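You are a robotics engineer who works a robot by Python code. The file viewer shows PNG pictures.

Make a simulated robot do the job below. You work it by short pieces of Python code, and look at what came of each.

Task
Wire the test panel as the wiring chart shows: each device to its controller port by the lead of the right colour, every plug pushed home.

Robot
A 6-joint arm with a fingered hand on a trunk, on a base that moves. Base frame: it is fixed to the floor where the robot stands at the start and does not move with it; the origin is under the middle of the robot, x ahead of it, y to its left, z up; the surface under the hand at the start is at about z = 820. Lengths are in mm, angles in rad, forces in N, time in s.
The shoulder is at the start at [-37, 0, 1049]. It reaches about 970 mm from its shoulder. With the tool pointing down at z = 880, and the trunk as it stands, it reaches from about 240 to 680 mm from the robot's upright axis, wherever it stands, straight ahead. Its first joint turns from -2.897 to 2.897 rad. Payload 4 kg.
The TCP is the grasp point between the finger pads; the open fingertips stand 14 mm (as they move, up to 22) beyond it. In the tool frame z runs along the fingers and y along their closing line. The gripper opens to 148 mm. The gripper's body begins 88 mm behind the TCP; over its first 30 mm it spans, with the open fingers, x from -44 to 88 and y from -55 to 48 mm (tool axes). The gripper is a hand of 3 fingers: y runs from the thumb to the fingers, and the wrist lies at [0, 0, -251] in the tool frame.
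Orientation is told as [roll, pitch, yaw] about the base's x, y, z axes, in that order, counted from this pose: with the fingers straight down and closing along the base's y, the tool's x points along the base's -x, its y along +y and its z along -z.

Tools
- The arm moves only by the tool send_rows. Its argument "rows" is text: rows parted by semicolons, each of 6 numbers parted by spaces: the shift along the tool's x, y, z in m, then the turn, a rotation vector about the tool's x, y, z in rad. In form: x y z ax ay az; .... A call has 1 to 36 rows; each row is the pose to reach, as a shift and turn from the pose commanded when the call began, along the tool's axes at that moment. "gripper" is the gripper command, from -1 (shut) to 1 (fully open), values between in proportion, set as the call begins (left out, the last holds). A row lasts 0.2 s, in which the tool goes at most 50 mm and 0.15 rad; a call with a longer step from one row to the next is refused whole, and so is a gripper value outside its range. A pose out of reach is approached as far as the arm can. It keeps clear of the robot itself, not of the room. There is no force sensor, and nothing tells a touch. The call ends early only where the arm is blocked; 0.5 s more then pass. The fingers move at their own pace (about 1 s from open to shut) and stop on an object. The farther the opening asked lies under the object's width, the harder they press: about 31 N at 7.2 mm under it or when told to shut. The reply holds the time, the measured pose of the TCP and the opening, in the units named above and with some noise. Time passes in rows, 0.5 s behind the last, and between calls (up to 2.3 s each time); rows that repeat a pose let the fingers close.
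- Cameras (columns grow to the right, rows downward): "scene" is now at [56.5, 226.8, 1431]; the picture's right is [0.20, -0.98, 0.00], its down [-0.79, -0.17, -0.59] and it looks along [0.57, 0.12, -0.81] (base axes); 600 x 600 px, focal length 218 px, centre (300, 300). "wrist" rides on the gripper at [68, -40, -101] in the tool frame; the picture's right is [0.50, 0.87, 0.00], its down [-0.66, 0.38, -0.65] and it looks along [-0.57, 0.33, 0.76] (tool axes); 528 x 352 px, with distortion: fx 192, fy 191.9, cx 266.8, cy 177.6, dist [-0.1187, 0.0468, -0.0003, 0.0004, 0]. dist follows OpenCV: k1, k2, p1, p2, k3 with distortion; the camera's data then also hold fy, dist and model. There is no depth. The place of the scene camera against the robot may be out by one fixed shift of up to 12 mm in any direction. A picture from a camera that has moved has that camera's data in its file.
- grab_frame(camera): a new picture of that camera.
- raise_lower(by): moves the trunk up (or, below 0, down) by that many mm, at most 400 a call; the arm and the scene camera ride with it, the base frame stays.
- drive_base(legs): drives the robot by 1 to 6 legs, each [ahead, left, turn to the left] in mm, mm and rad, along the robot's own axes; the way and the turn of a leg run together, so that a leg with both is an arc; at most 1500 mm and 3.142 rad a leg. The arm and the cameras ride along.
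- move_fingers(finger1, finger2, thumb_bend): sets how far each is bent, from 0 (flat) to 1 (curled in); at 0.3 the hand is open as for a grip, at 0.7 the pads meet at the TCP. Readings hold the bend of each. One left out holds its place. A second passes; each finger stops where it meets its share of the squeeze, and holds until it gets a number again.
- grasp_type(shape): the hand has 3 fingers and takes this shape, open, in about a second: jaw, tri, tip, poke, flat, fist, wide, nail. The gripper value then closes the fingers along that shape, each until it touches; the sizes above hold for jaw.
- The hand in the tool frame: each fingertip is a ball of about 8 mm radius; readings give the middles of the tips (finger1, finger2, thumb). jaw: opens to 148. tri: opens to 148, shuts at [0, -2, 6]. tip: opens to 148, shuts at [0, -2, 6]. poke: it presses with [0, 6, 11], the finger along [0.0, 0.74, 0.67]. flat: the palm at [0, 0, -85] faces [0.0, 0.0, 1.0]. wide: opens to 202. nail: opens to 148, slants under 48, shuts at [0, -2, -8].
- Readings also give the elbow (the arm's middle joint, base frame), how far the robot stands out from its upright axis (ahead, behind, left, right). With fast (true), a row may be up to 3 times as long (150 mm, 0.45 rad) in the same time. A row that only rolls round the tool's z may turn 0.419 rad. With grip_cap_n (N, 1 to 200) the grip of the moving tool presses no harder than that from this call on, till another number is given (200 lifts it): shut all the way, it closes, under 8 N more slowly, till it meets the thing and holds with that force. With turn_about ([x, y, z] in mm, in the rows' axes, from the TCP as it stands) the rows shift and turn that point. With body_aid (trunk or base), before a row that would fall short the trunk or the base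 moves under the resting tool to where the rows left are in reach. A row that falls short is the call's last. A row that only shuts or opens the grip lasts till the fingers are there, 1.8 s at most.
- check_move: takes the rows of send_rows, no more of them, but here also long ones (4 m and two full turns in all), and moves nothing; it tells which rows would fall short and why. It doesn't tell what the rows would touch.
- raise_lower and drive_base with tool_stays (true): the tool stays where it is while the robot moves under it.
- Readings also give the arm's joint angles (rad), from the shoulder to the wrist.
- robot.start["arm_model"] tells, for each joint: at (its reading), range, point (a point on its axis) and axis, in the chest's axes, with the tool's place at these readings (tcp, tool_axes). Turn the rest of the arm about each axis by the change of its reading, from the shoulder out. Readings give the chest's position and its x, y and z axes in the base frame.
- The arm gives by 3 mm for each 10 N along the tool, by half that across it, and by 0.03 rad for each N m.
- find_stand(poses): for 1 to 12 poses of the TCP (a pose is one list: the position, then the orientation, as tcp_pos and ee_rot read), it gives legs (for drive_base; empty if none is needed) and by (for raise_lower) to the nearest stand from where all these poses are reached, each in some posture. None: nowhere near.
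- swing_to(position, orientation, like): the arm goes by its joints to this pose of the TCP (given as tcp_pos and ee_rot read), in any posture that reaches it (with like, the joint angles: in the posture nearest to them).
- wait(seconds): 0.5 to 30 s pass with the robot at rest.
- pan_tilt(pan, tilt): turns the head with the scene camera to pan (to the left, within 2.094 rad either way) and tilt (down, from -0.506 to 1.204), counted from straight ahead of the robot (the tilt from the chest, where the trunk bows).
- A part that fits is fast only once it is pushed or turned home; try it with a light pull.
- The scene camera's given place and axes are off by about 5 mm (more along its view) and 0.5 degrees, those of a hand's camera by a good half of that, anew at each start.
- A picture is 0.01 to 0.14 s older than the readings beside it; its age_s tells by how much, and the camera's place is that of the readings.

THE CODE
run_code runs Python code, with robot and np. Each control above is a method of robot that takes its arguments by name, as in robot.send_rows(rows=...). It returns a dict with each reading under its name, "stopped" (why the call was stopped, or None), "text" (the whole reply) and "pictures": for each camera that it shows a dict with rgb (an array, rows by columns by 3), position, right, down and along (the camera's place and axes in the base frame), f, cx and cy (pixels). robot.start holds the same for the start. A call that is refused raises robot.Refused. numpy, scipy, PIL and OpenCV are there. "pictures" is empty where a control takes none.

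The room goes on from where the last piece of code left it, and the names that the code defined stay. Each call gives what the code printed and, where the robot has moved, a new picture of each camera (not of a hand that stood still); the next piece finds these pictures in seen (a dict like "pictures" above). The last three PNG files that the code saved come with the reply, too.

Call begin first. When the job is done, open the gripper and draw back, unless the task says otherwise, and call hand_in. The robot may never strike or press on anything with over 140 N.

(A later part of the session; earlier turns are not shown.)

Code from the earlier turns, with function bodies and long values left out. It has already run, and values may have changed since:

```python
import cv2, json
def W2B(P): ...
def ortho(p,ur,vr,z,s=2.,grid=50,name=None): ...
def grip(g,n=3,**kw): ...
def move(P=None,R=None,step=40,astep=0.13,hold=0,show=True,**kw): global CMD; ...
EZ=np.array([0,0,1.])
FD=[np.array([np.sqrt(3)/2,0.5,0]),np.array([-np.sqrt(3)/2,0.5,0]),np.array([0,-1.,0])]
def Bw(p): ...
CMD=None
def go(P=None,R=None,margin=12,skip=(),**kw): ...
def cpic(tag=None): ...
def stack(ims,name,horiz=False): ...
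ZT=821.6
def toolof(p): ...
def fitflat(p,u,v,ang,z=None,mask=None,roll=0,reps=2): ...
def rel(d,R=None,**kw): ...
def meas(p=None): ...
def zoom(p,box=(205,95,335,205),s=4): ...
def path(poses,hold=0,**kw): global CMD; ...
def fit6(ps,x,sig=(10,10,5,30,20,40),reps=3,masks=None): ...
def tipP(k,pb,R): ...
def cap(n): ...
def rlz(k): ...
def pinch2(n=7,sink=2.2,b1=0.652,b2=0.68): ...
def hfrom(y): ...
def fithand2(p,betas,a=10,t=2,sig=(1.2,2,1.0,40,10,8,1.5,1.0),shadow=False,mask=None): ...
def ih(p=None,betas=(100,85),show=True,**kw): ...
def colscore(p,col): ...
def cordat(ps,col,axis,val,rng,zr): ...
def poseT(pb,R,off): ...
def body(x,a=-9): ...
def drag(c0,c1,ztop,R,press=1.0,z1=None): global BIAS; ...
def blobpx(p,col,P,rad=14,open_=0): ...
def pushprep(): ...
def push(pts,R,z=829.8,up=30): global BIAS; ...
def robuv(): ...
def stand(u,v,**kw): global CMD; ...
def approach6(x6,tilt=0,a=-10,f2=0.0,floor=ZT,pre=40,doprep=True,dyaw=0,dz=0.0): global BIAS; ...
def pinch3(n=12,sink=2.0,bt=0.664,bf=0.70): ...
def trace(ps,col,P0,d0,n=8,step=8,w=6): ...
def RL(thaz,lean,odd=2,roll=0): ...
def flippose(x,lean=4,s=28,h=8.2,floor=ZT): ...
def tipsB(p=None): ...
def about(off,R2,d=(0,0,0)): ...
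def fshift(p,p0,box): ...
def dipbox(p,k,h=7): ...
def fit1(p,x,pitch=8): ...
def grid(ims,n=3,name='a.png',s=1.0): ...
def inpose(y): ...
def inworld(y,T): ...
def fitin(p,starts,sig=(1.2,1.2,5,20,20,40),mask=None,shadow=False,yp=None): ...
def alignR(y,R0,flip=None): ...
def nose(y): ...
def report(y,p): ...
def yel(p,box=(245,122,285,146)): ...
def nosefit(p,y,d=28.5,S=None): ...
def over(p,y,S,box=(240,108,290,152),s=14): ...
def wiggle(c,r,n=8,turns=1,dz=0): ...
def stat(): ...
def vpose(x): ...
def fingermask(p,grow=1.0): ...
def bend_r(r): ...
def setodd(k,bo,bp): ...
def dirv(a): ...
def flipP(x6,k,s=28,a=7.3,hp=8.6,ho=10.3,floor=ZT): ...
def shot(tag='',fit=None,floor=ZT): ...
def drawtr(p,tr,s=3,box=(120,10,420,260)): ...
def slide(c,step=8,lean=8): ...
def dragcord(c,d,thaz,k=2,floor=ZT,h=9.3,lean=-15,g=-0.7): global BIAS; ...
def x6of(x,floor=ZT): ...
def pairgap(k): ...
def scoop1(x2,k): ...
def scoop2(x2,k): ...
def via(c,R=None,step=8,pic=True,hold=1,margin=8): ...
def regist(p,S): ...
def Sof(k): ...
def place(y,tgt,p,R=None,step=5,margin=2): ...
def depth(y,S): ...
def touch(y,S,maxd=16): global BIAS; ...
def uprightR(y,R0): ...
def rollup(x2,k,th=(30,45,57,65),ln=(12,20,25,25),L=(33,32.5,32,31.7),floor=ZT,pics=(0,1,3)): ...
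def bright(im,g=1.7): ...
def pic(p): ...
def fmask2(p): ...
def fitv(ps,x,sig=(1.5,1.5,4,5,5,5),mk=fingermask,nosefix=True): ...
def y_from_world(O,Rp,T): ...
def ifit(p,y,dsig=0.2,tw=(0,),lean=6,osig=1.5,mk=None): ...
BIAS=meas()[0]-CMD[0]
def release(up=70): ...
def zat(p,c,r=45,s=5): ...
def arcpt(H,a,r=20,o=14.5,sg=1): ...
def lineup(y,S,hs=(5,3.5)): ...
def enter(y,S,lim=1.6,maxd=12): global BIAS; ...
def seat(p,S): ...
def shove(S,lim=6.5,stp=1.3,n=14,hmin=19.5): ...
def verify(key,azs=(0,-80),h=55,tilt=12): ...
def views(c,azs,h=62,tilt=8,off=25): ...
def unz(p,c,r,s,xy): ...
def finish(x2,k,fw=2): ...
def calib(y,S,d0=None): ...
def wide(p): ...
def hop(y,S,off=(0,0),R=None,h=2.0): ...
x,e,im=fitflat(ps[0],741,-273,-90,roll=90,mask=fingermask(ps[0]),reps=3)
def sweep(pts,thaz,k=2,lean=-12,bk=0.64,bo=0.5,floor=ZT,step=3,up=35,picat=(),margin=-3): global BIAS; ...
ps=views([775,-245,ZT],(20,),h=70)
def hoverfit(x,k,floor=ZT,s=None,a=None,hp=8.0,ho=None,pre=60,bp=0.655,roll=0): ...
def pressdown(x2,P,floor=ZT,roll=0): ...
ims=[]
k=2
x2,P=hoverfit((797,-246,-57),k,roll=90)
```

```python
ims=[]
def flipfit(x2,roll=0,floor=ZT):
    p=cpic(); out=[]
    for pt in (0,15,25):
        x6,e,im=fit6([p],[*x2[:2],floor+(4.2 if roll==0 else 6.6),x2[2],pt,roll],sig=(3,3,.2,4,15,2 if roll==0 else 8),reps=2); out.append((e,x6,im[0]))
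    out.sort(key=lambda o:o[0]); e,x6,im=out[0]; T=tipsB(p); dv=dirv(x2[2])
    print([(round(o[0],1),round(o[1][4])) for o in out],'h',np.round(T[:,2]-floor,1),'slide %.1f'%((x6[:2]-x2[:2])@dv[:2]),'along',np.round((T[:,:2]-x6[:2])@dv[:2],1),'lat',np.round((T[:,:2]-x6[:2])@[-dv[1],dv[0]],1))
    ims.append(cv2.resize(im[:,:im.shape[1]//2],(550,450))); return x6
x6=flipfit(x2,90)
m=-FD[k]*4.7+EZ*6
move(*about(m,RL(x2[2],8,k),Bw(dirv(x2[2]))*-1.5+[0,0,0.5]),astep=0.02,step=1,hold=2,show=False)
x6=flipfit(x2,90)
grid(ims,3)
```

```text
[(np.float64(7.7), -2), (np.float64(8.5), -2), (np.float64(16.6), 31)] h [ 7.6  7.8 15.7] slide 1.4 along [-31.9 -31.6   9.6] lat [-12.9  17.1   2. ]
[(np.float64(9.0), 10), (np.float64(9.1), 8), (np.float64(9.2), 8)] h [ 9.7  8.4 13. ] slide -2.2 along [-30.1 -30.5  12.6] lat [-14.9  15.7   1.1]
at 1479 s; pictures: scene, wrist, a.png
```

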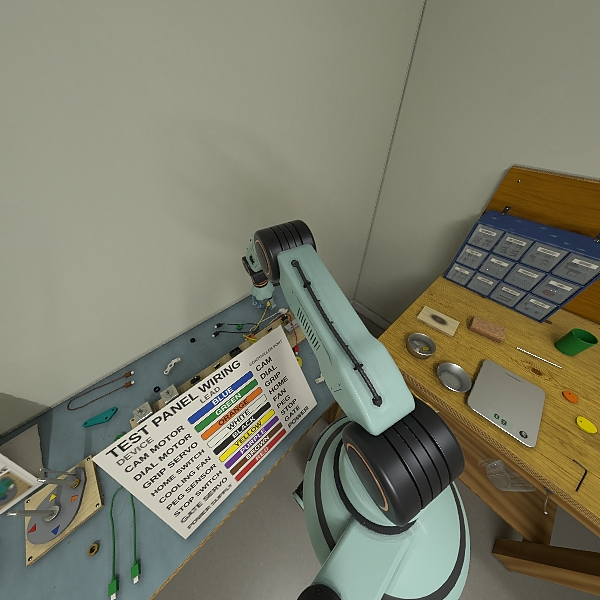

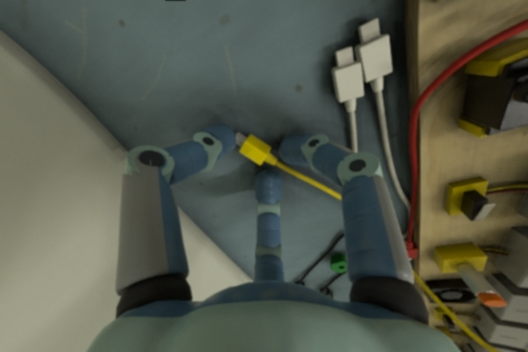

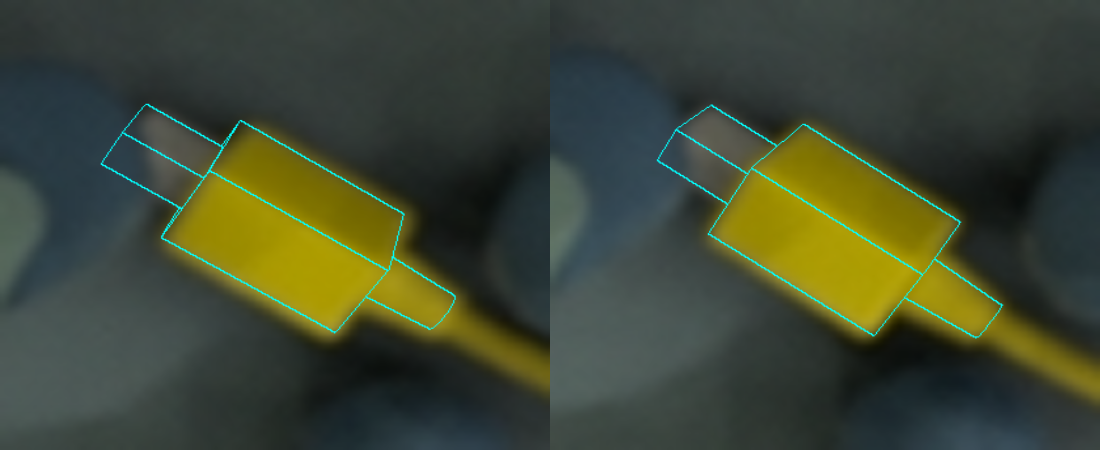

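```python
ims=[]
rel([0,0,-0.8],step=1,show=False)
setodd(k,None,0.675); shot('pair gap %s'%pairgap(k))
setodd(k,None,0.692); shot('pair gap %s'%pairgap(k))
grid(ims,3)
```

```text
pair gap 24.4 [ 7.9  8.2 13.1] [0.67, 0.67, 0.56] 
pair gap 19.2 [ 8.4  9.  14. ] [0.69, 0.68, 0.56]
at 1482 s; pictures: scene, wrist, a.png
```

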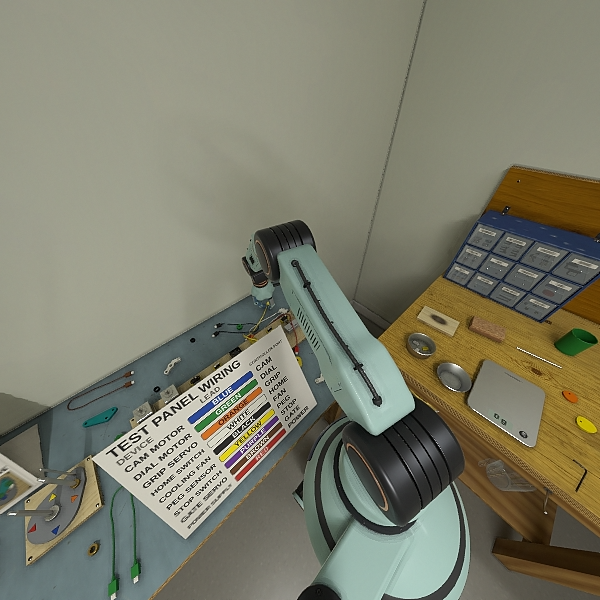

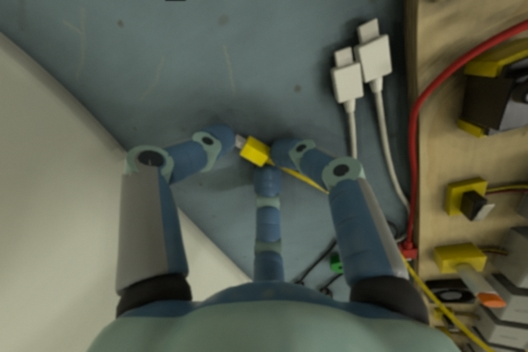

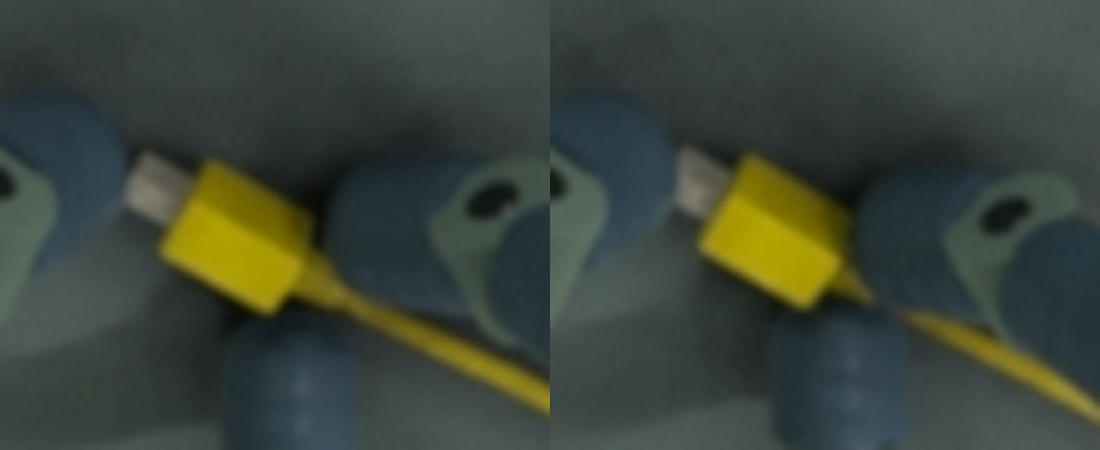

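```python
ims=[]
setodd(k,None,0.655); rel([0,0,12],step=3,show=False)
x2,P=hoverfit((797,-245,-56),k,roll=90,a=8.0,ho=16.0,s=28,pre=0)
shot('hover')
x6=pressdown(x2,P,roll=90); x6=flipfit(x2,90)
grid(ims,2)
```

```text
fit [ 795.7 -240.5  -55.3] 7.0
hover [12.8 12.5 21.5] [0.65, 0.65, 0.58] 
resid [ 1.  -0.4 -5.6]
down h [ 7.7  7.1 17.4] slide 1.3 pitch -3 roll 94 tips along [-32.2 -31.7   6.6] lat [-12.3  17.5   2.7]
[(np.float64(8.6), -3), (np.float64(8.7), -5), (np.float64(10.8), 14)] h [ 7.7  7.1 17.4] slide 1.3 along [-32.2 -31.7   6.6] lat [-12.2  17.6   2.9]
at 1490 s; pictures: scene, wrist, a.png
```

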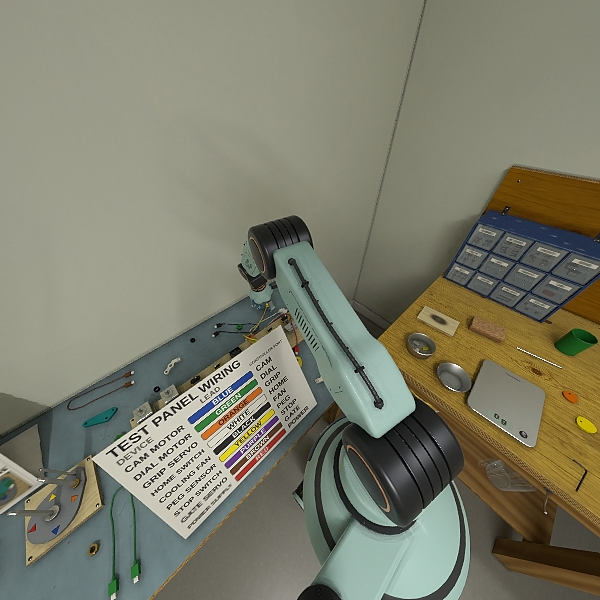

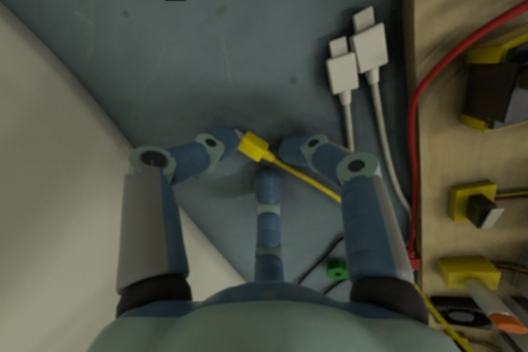

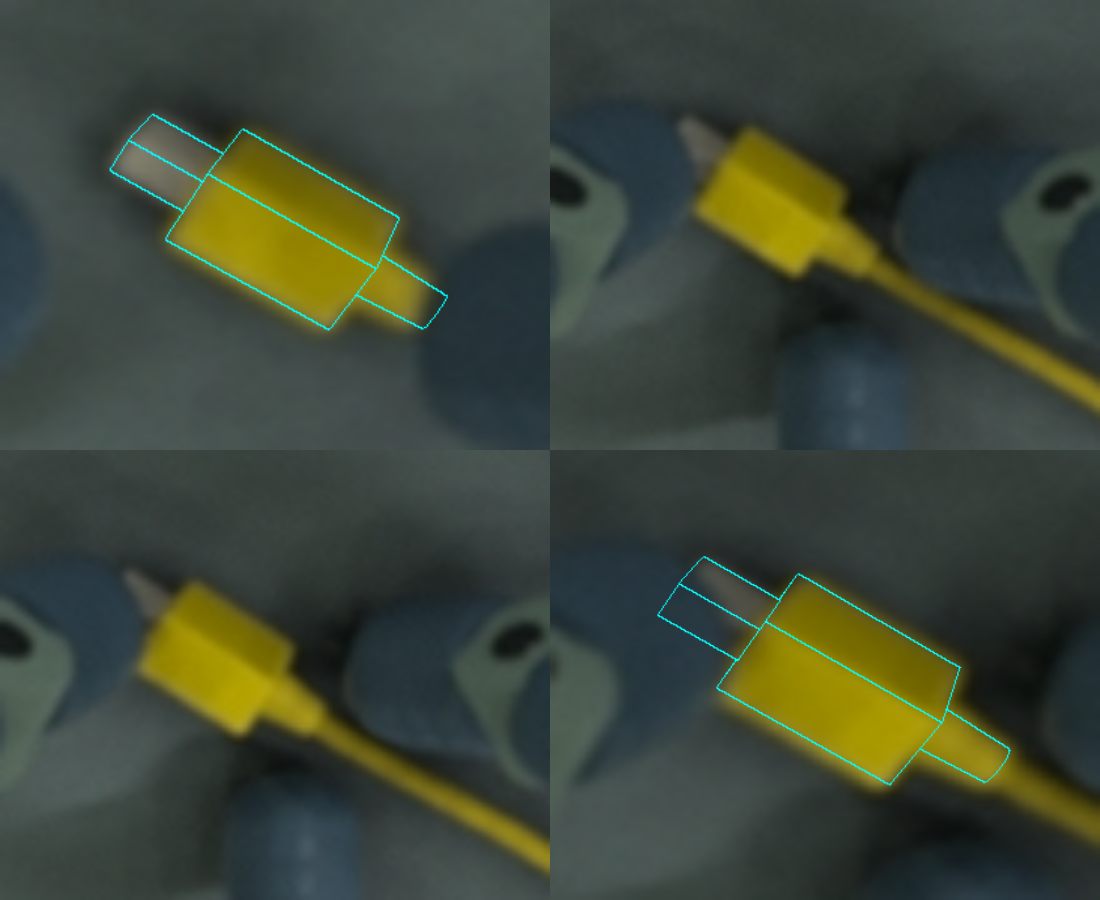

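```python
ims=[]
lean0=np.degrees(np.arctan2(8,36)); lat=Bw(dirv(x2[2]+90))
move(*about(m,RL(x2[2],lean0-2.5,k),lat*-1.5+[0,0,0.3]),astep=0.02,step=1,hold=2,show=False); shot()
move(*about(m,RL(x2[2],lean0-4.5,k),[0,0,0]),astep=0.02,step=1,hold=2,show=False); shot()
x6=flipfit(x2,90)
grid(ims,3)
```

```text
[ 9.1  9.8 15.5] [0.65, 0.66, 0.58] 
 [ 9.5  9.  14.8] [0.65, 0.65, 0.57] 
[(np.float64(8.5), 10), (np.float64(8.7), 13), (np.float64(8.7), 11)] h [ 9.3  8.8 14.5] slide 1.8 along [-32.6 -32.2   9.9] lat [-16.5  14.6  -1. ]
at 1493 s; pictures: scene, wrist, a.png
```

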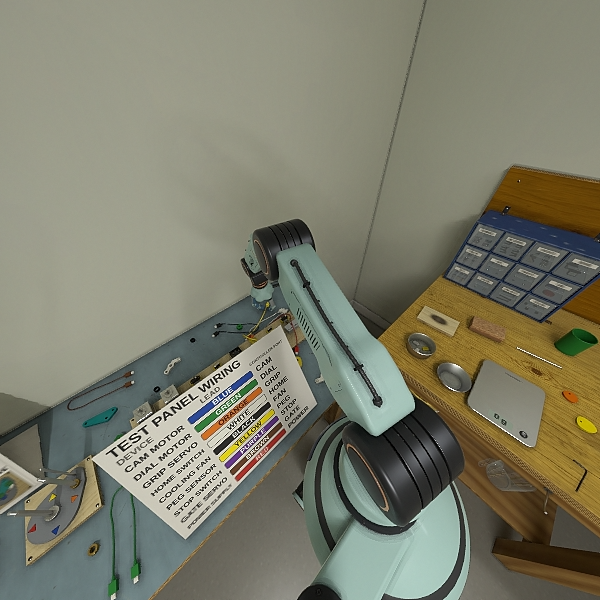

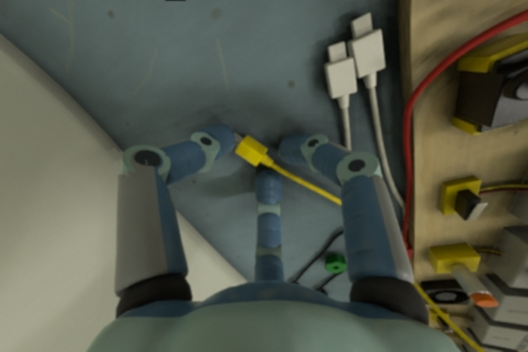

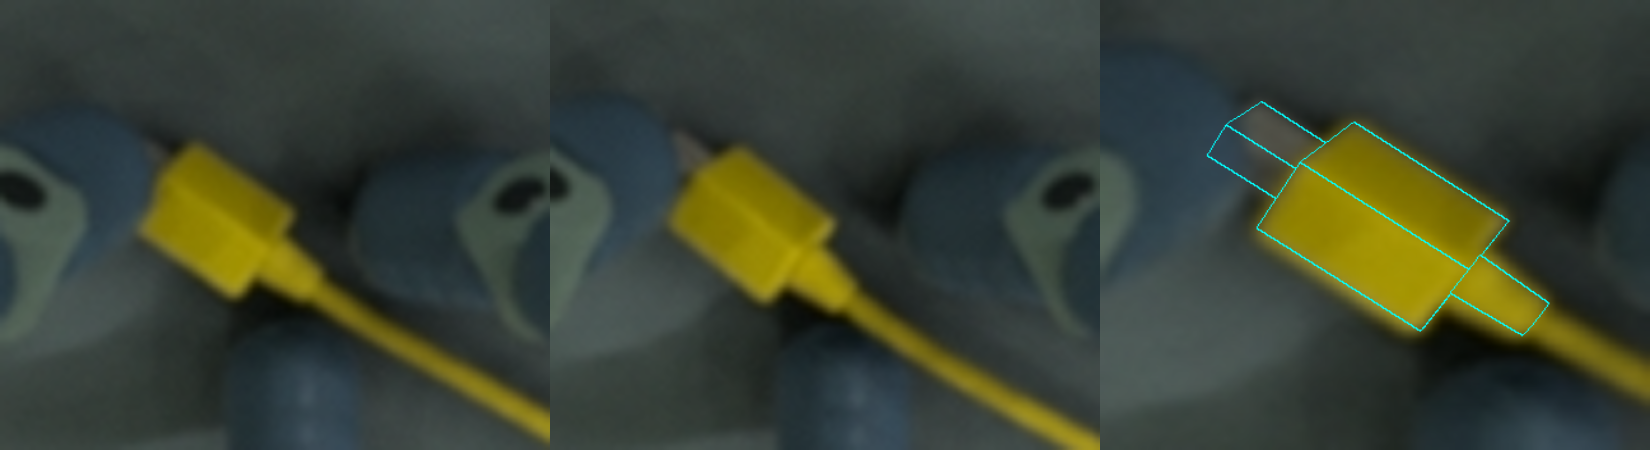

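```python
ims=[]
setodd(k,None,0.675); shot('pair gap %s'%pairgap(k))
setodd(k,None,0.692); shot('pair gap %s'%pairgap(k))
grid(ims,3)
```

```text
pair gap 23.4 [ 8.2  9.1 14. ] [0.67, 0.67, 0.57] 
pair gap 19.2 [ 7.6  9.5 14.8] [0.68, 0.68, 0.57]
at 1497 s; pictures: scene, wrist, a.png
```

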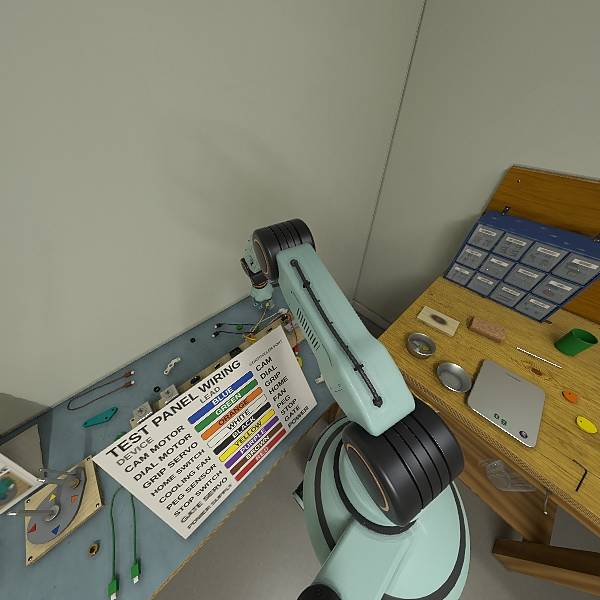

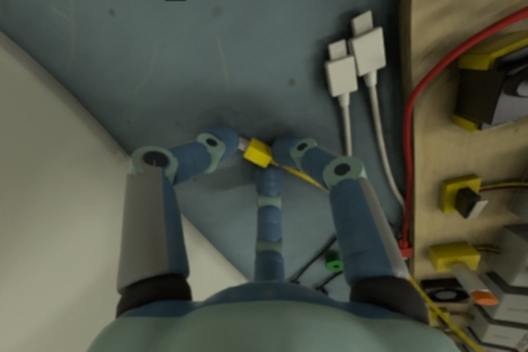

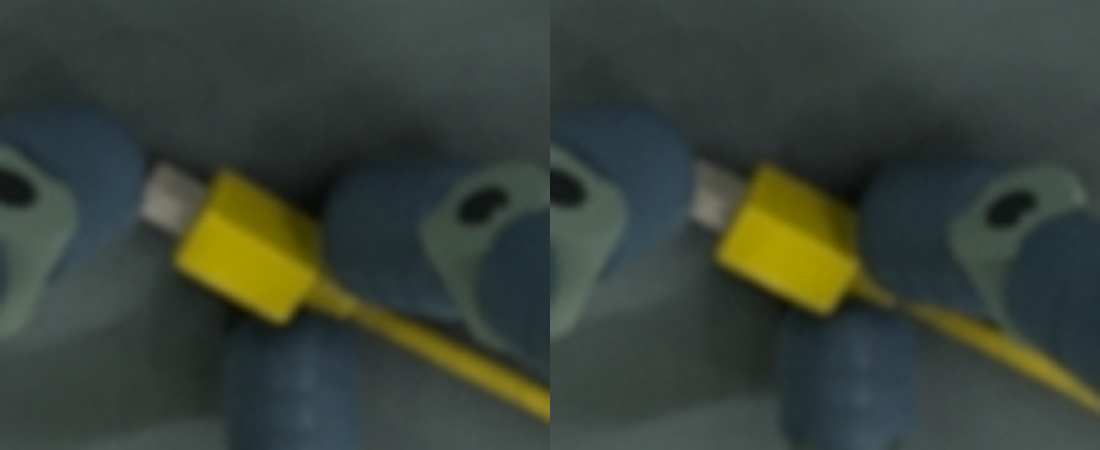

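```python
ims=[]
setodd(k,None,0.655); rel([0,0,12],step=3,show=False)
x2,P=hoverfit((794,-238,-56),k,roll=90,a=6.5,ho=14.8,hp=8.6,s=30.5,pre=0,bp=0.662)
p=cpic(); d=P-meas(p)[0]; dn=Bw(dirv(x2[2])); print(np.round(W2B(d),1))
P0=CMD[0].copy(); R=CMD[1]; d[:2]*=0.5
cap(10)
path([(P0+d+[0,0,3.0],R),(P0+d+[0,0,2.0]+dn*1.2,R),(P0+d+[0,0,1.0]+dn*2.6,R),(P0+d+dn*4,R)],hold=0)
shot('down')
setodd(k,None,0.692); shot('pair gap %s'%pairgap(k))
grid(ims,3)
```

```text
fit [ 792.1 -235.6  -56.7] 7.3
[ 1.1  0.3 -4.8]
down [ 8.5  7.8 14.1] [0.66, 0.66, 0.56] 
pair gap 19.2 [ 9.1  8.  14.7] [0.69, 0.69, 0.56]
at 1506 s; pictures: scene, wrist, a.png
```

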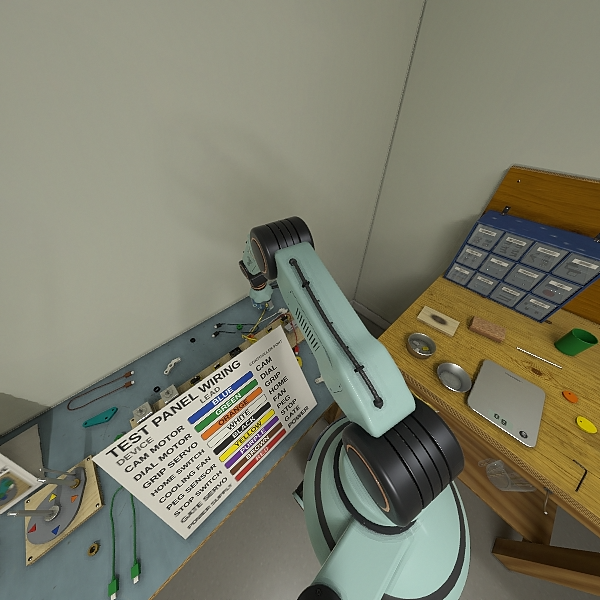

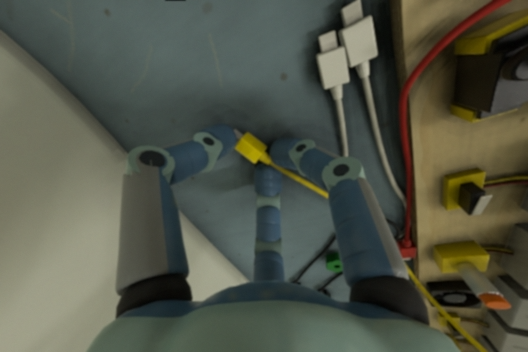

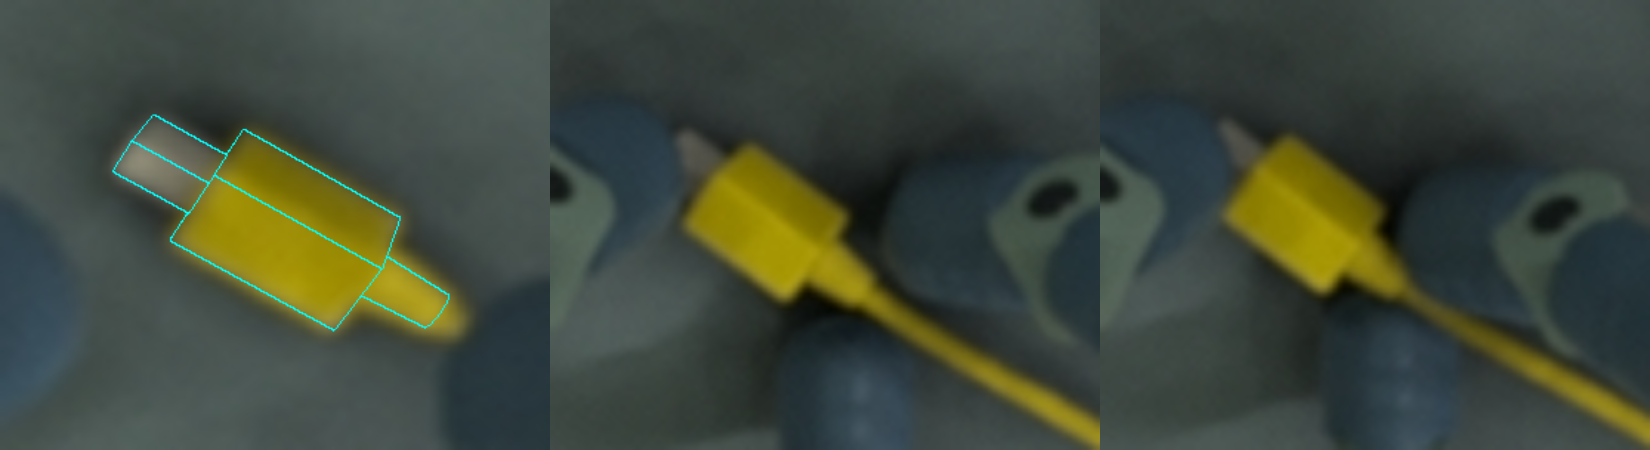

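```python
def scoopA(x2,k,l1=10,b1=0.63,b2=0.665):
    m=-FD[k]*4.7+EZ*6; setodd(k,None,0.695)
    move(*about(m,RL(x2[2],l1,k),(0,0,2)),astep=0.04,step=2,hold=1,show=False); setodd(k,None,0.695); shot('10 gap %s'%pairgap(k))
    move(*about(m,RL(x2[2],26,k),(0,0,4)),astep=0.05,step=2,show=False)
    dn=Bw(dirv(x2[2])); rel(dn*2+[0,0,6],step=2,show=False); setodd(k,b1,None); shot('a gap %s'%pairgap(k))
    rel(dn*3+[0,0,6],step=2,show=False); setodd(k,b2,None); shot('a2 gap %s'%pairgap(k))
ims=[]
scoopA(x2,k,l1=14,b1=0.615,b2=0.655)
grid(ims,3)
```

```text
10 gap 17.5 [10.1 10.6 19.4] [0.68, 0.68, 0.56] 
a gap 16.5 [18.5 18.6 33.4] [0.68, 0.67, 0.61] 
a2 gap 18.3 [27.5 26.4 36.4] [0.68, 0.68, 0.65]
at 1515 s; pictures: scene, wrist, a.png
```

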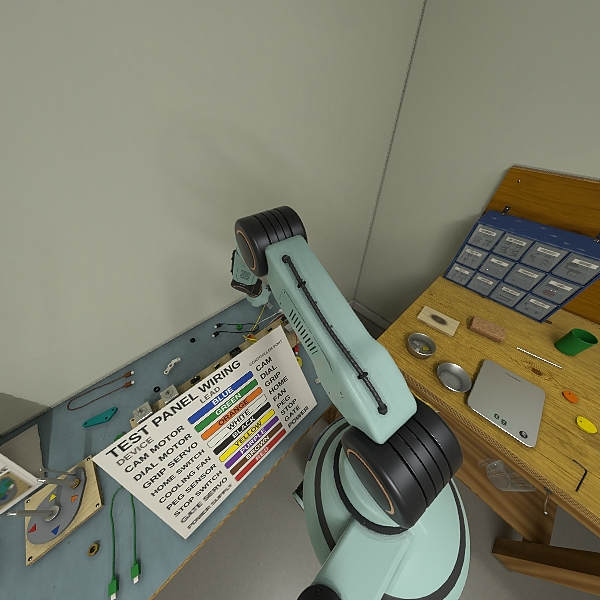

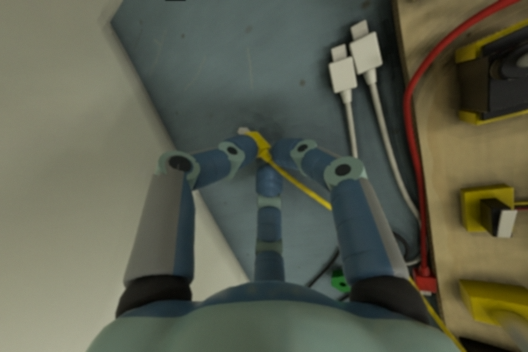

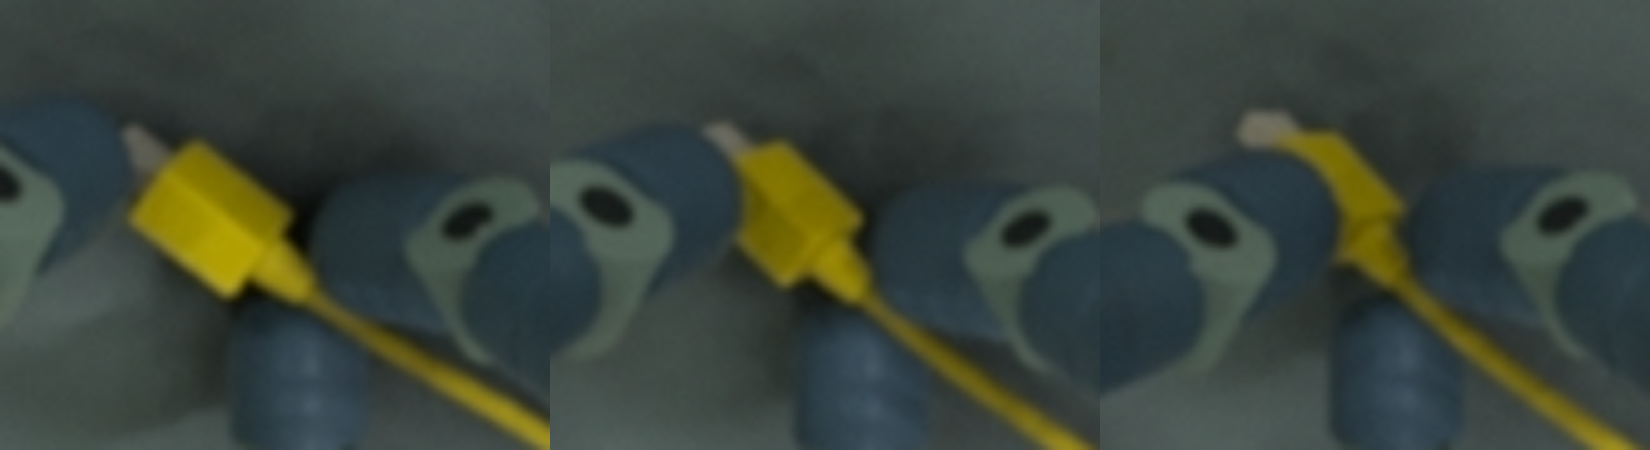

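```python
ims=[]
rel(dn*5+[0,0,3],step=2,show=False); setodd(k,0.67,None); shot('b0 gap %s'%pairgap(k))
rel(dn*3+[0,0,1],step=2,show=False); setodd(k,0.685,None); shot('b gap %s'%pairgap(k))
grid(ims,3)
```

```text
b0 gap 18.4 [29.7 28.8 37.9] [0.7, 0.69, 0.66] 
b gap 18.7 [30.  29.6 36.4] [0.69, 0.69, 0.68]
at 1519 s; pictures: scene, wrist, a.png
```

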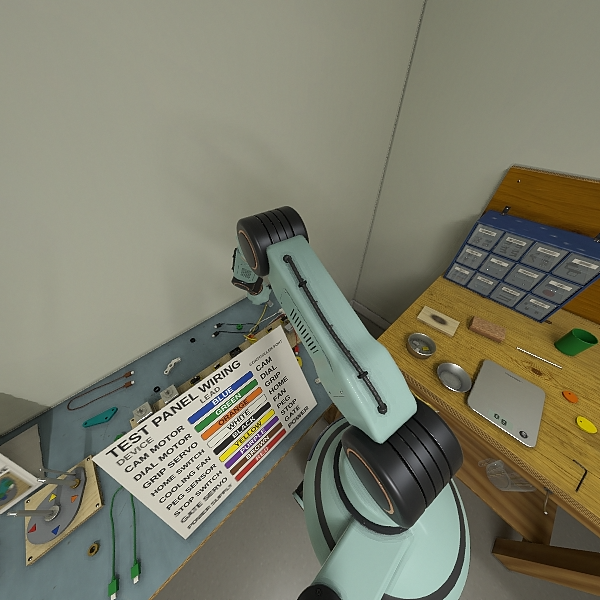

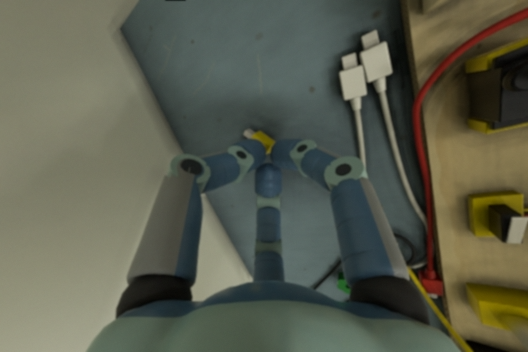

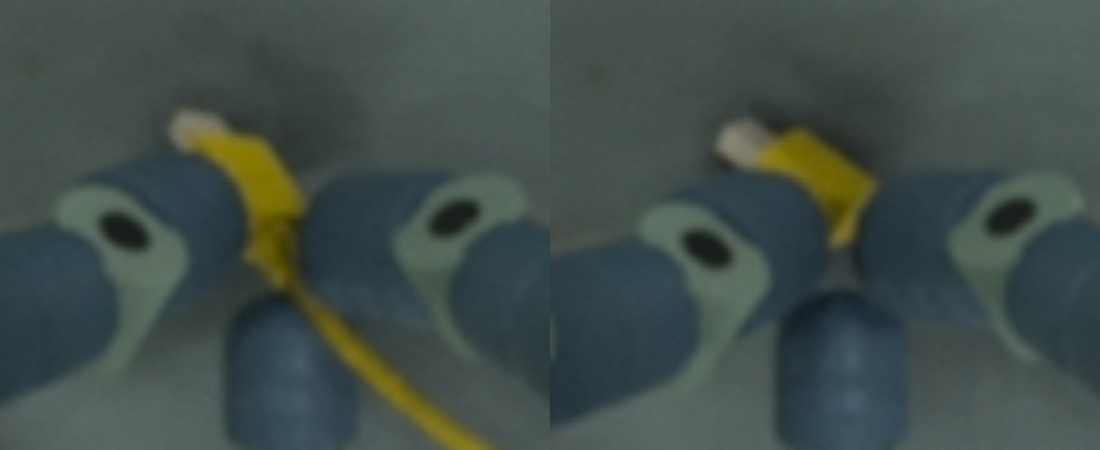

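```python
def closepair(k,b=0.70,tgt=17.0,bmax=0.72):
    while True:
        setodd(k,None,b); g=pairgap(k)
        if g<tgt or b>=bmax-1e-6: break
        b+=0.007
    print('pair',round(b,3),g); return b
def flip(x,k,roll=0,floor=ZT,pre=60,bp=0.66,s=None,b=0.70,close=True):
    fw=4 if roll else 1.5
    x2,P=hoverfit(x,k,floor,roll=roll,a=6.5,ho=14.8 if roll else 10.6,hp=8.4,s=(s or 26.5)+fw,pre=pre,bp=bp)
    p=cpic(); d=P-meas(p)[0]; dn=Bw(dirv(x2[2])); print('resid',np.round(W2B(d),1))
    P0=CMD[0].copy(); R=CMD[1]; d[:2]*=0.5; cap(10)
    path([(P0+d+[0,0,3.0],R),(P0+d+[0,0,2.0]+dn*fw*.3,R),(P0+d+[0,0,1.0]+dn*fw*.65,R),(P0+d+dn*fw,R)],hold=0)
    shot('down')
    if close: setodd(k,None,b); shot('pair gap %s'%pairgap(k))
    return x2
ims=[]
move(*about([0,0,6],RL(x2[2],9,k),(0,0,15)),astep=0.06,hold=1,show=False); grip(-0.6,3,grip_cap_n=200)
p=cpic()
res=[(fitflat(p,x2[0]+du,x2[1]+dv,x2[2],roll=r,mask=fingermask(p),reps=3)) for r in (0,90) for du,dv in ((0,0),(3,-5))]
for r in res: print(np.round(r[0],1),round(r[1],1))
grid([cv2.resize(r[2][:,:r[2].shape[1]//2],(400,330)) for r in res],4)
```

```text
[ 790.7 -234.9  -36.1] 15.8
[ 807.1 -245.1  -54.1] 11.3
[ 793.5 -229.4  -43.4] 16.4
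[ 804.3 -246.8  -43.2] 12.0
at 1522 s; pictures: scene, wrist, a.png
```

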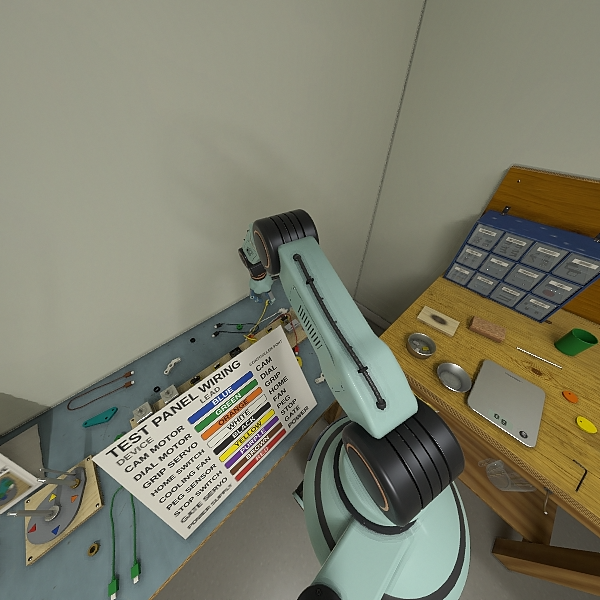

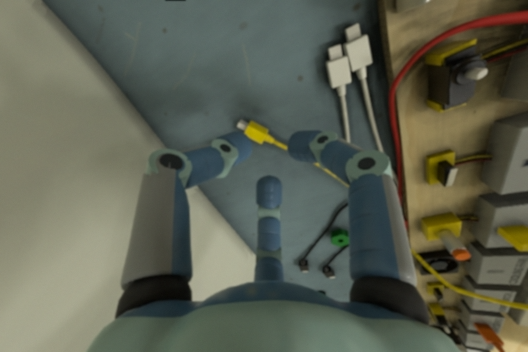

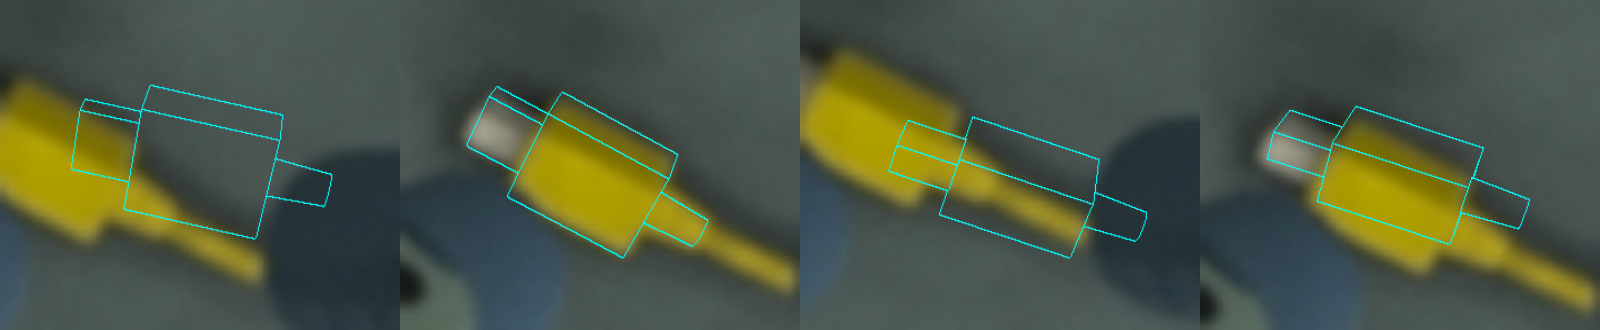

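```python
ims=[]
x,e,im=fitflat(p,804.5,-247,-53,roll=90,mask=fingermask(p),reps=3); print(x,e)
x2=flip(x,k,roll=90,pre=0,b=0.705)
grid(ims,3)
```

```text
[ 806.1 -246.1  -53.6] 8.499893739932762
fit [ 805.9 -246.   -53.2] 6.9
resid [-0.5 -0.1 -5.8]
down [ 7.9  7.6 14.6] [0.66, 0.66, 0.56] 
pair gap 18.0 [ 7.9  8.2 14.8] [0.7, 0.68, 0.56]
at 1528 s; pictures: scene, wrist, a.png
```

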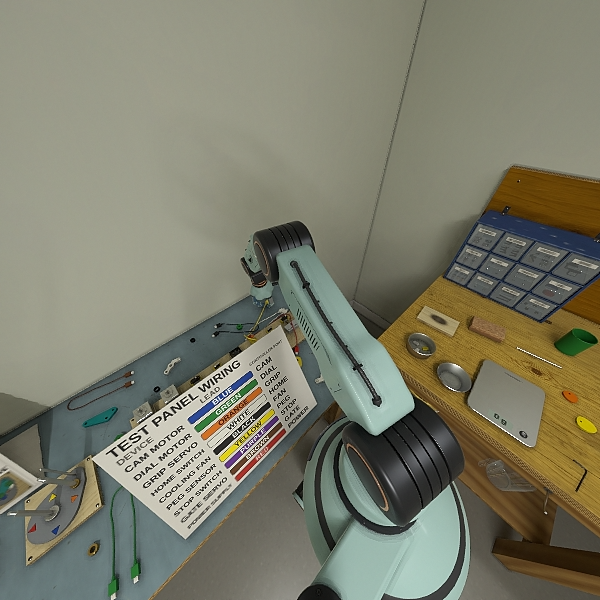

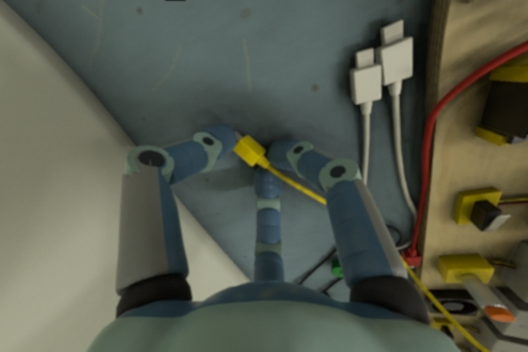

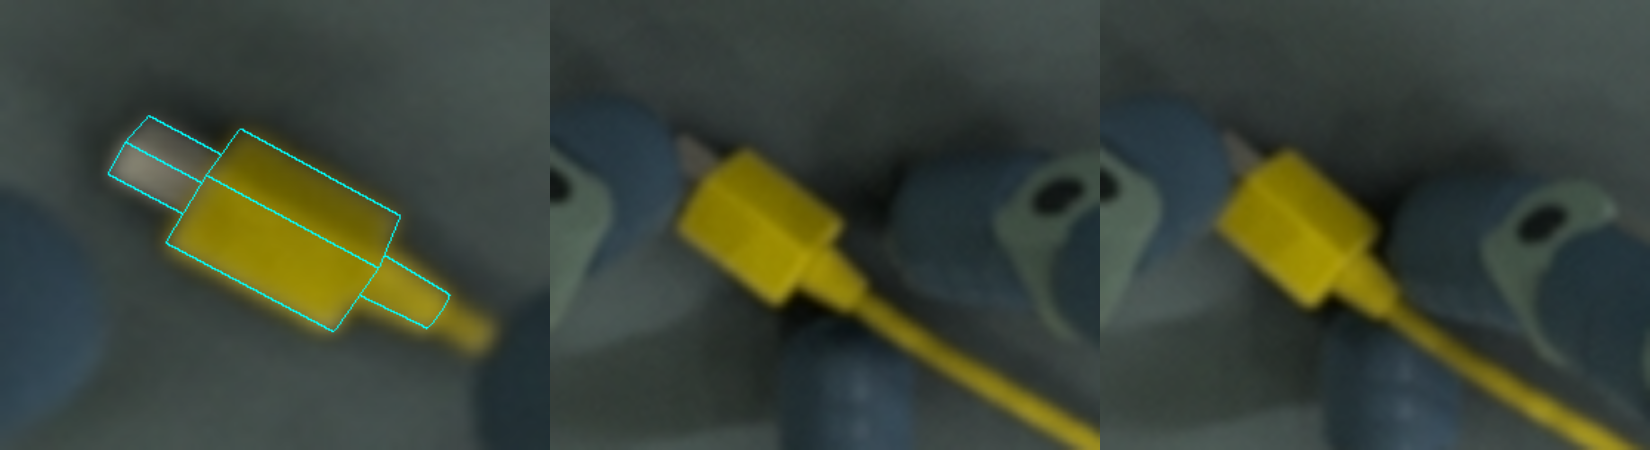

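```python
def scoopA(x2,k,l1=10,b1=0.63,b2=0.665,bp=0.703):
    m=-FD[k]*4.7+EZ*6
    move(*about(m,RL(x2[2],l1,k),(0,0,2)),astep=0.04,step=2,hold=1,show=False); bp=closepair(k,bp,tgt=17.2); shot('10 gap %s'%pairgap(k))
    move(*about(m,RL(x2[2],26,k),(0,0,4)),astep=0.05,step=2,show=False)
    dn=Bw(dirv(x2[2])); rel(dn*2+[0,0,6],step=2,show=False); setodd(k,b1,None); shot('a gap %s'%pairgap(k))
    rel(dn*3+[0,0,6],step=2,show=False); setodd(k,b2,None); shot('a2 gap %s'%pairgap(k))
ims=[]
scoopA(x2,k,l1=12,b1=0.615,b2=0.655,bp=0.705)
grid(ims,3)
```

```text
pair 0.705 10.6
10 gap 10.6 [10.6  9.9 18.3] [0.71, 0.7, 0.56] 
a gap 13.2 [21.  20.2 33.5] [0.7, 0.7, 0.61] 
a2 gap 14.3 [27.3 25.9 36.4] [0.7, 0.7, 0.64]
at 1537 s; pictures: scene, wrist, a.png
```

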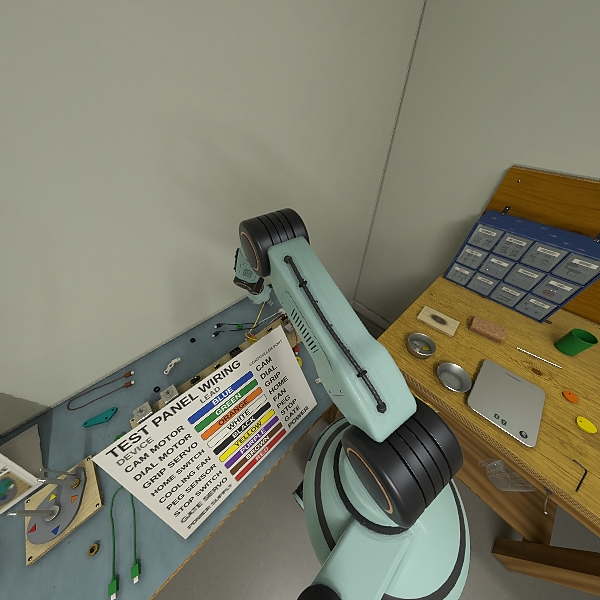

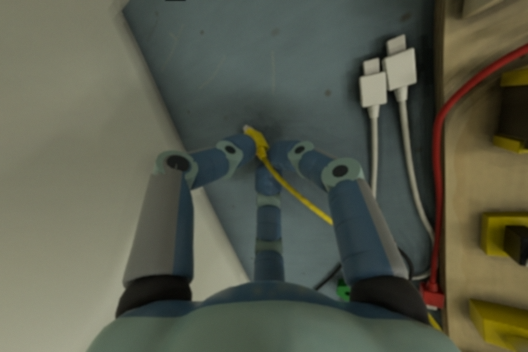

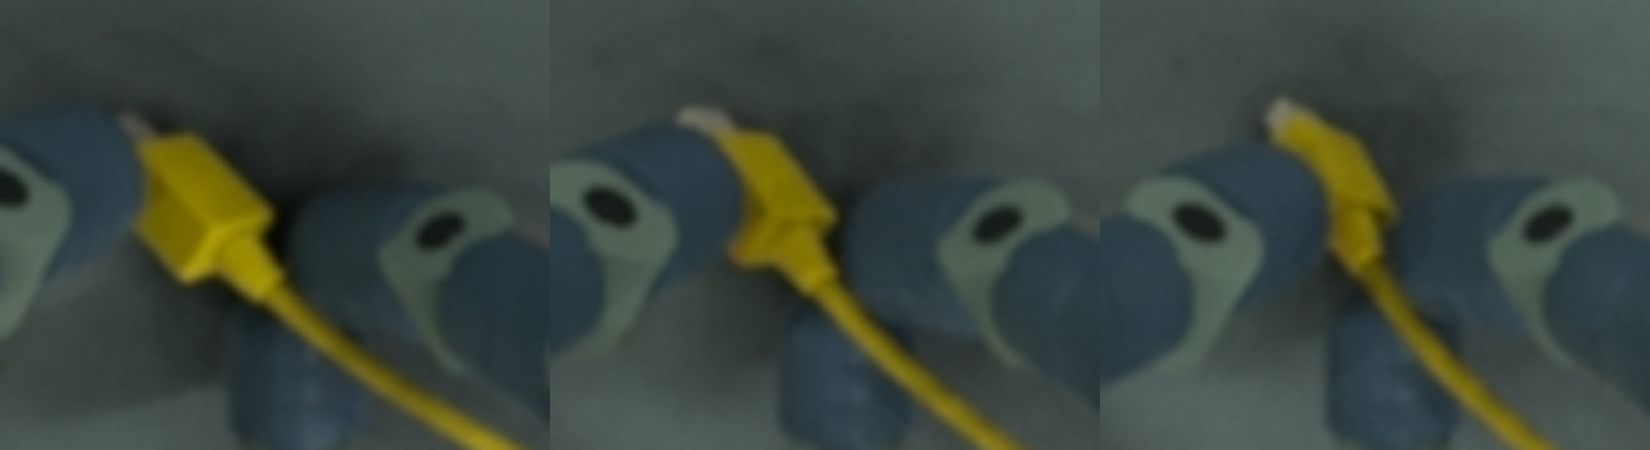

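```python
ims=[]
dn=Bw(dirv(x2[2]))
rel(dn*5+[0,0,2],step=2,show=False); setodd(k,0.67,None); shot('b0 gap %s'%pairgap(k))
rel(dn*3+[0,0,1],step=2,show=False); setodd(k,0.685,None); shot('b gap %s'%pairgap(k))
grid(ims,3)
```

```text
b0 gap 14.3 [29.2 27.8 36.6] [0.7, 0.7, 0.67] 
b gap 14.3 [30.2 28.9 36.4] [0.7, 0.7, 0.68]
at 1541 s; pictures: scene, wrist, a.png
```

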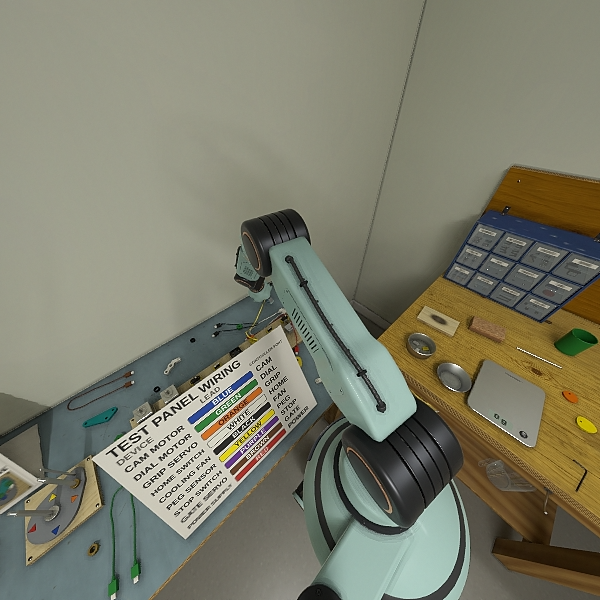

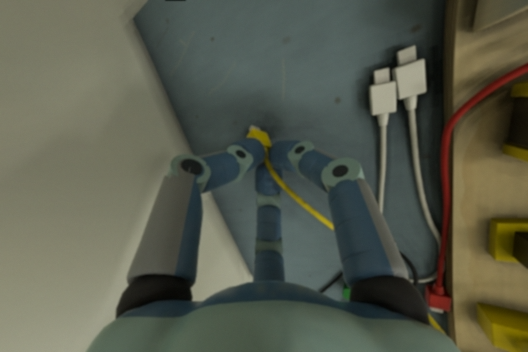

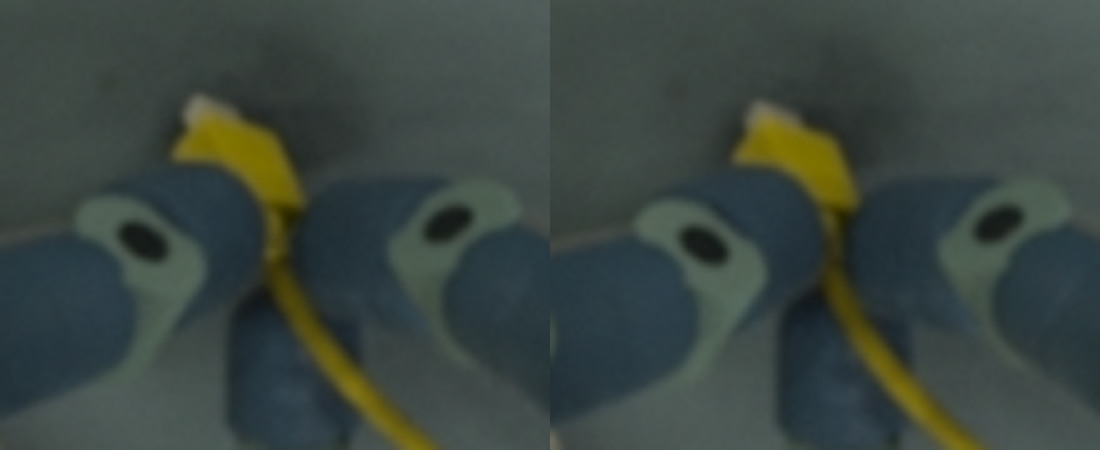

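```python
ims=[]
def finish(x2,k,roll=0,lean=4):
    grip(-0.96,4,grip_cap_n=200); shot('c')
    rel([0,0,12],step=3,show=False)
    move(*about([0,0,6],RL(x2[2],lean,k),(0,0,15)),astep=0.06,hold=2,show=False); p=shot('held')
    t0={0:-60,2:0,1:60}[k]+roll
    y,e,im,al=fitin(p,[(0,0,d,FD[k][0]*l,FD[k][1]*l,t0+t) for d in (24,29) for l in (0,15) for t in (-25,0,25)],mask=fmask2(p))
    for a in al[:4]: print(a)
    ims.append(cv2.resize(im[:,:im.shape[1]//2],(550,450))); print(report(y,p)); return y,p
y,p=finish(x2,k,roll=90)
grid(ims,3)
```

```text
c [28.4 28.6 33.9] [0.69, 0.69, 0.7] 
held [58.2 58.3 59.7] [0.7, 0.7, 0.68] 
(np.float64(6.3), [-0.1, -0.4, 38.1, -9.2, -9.3, 85.0])
(np.float64(6.3), [0.2, -0.9, 37.4, -9.2, -8.9, 84.9])
(np.float64(6.3), [0.0, -0.6, 37.9, -9.4, -9.1, 85.1])
(np.float64(6.3), [0.3, -0.9, 37.1, -9.3, -9.1, 85.0])
(array([ 812.3, -243. ,  835.4]), 'lean u,v', array([15.1, -5.2]), 'yaw', np.float64(-49.1))
at 1546 s; pictures: scene, wrist, a.png
```

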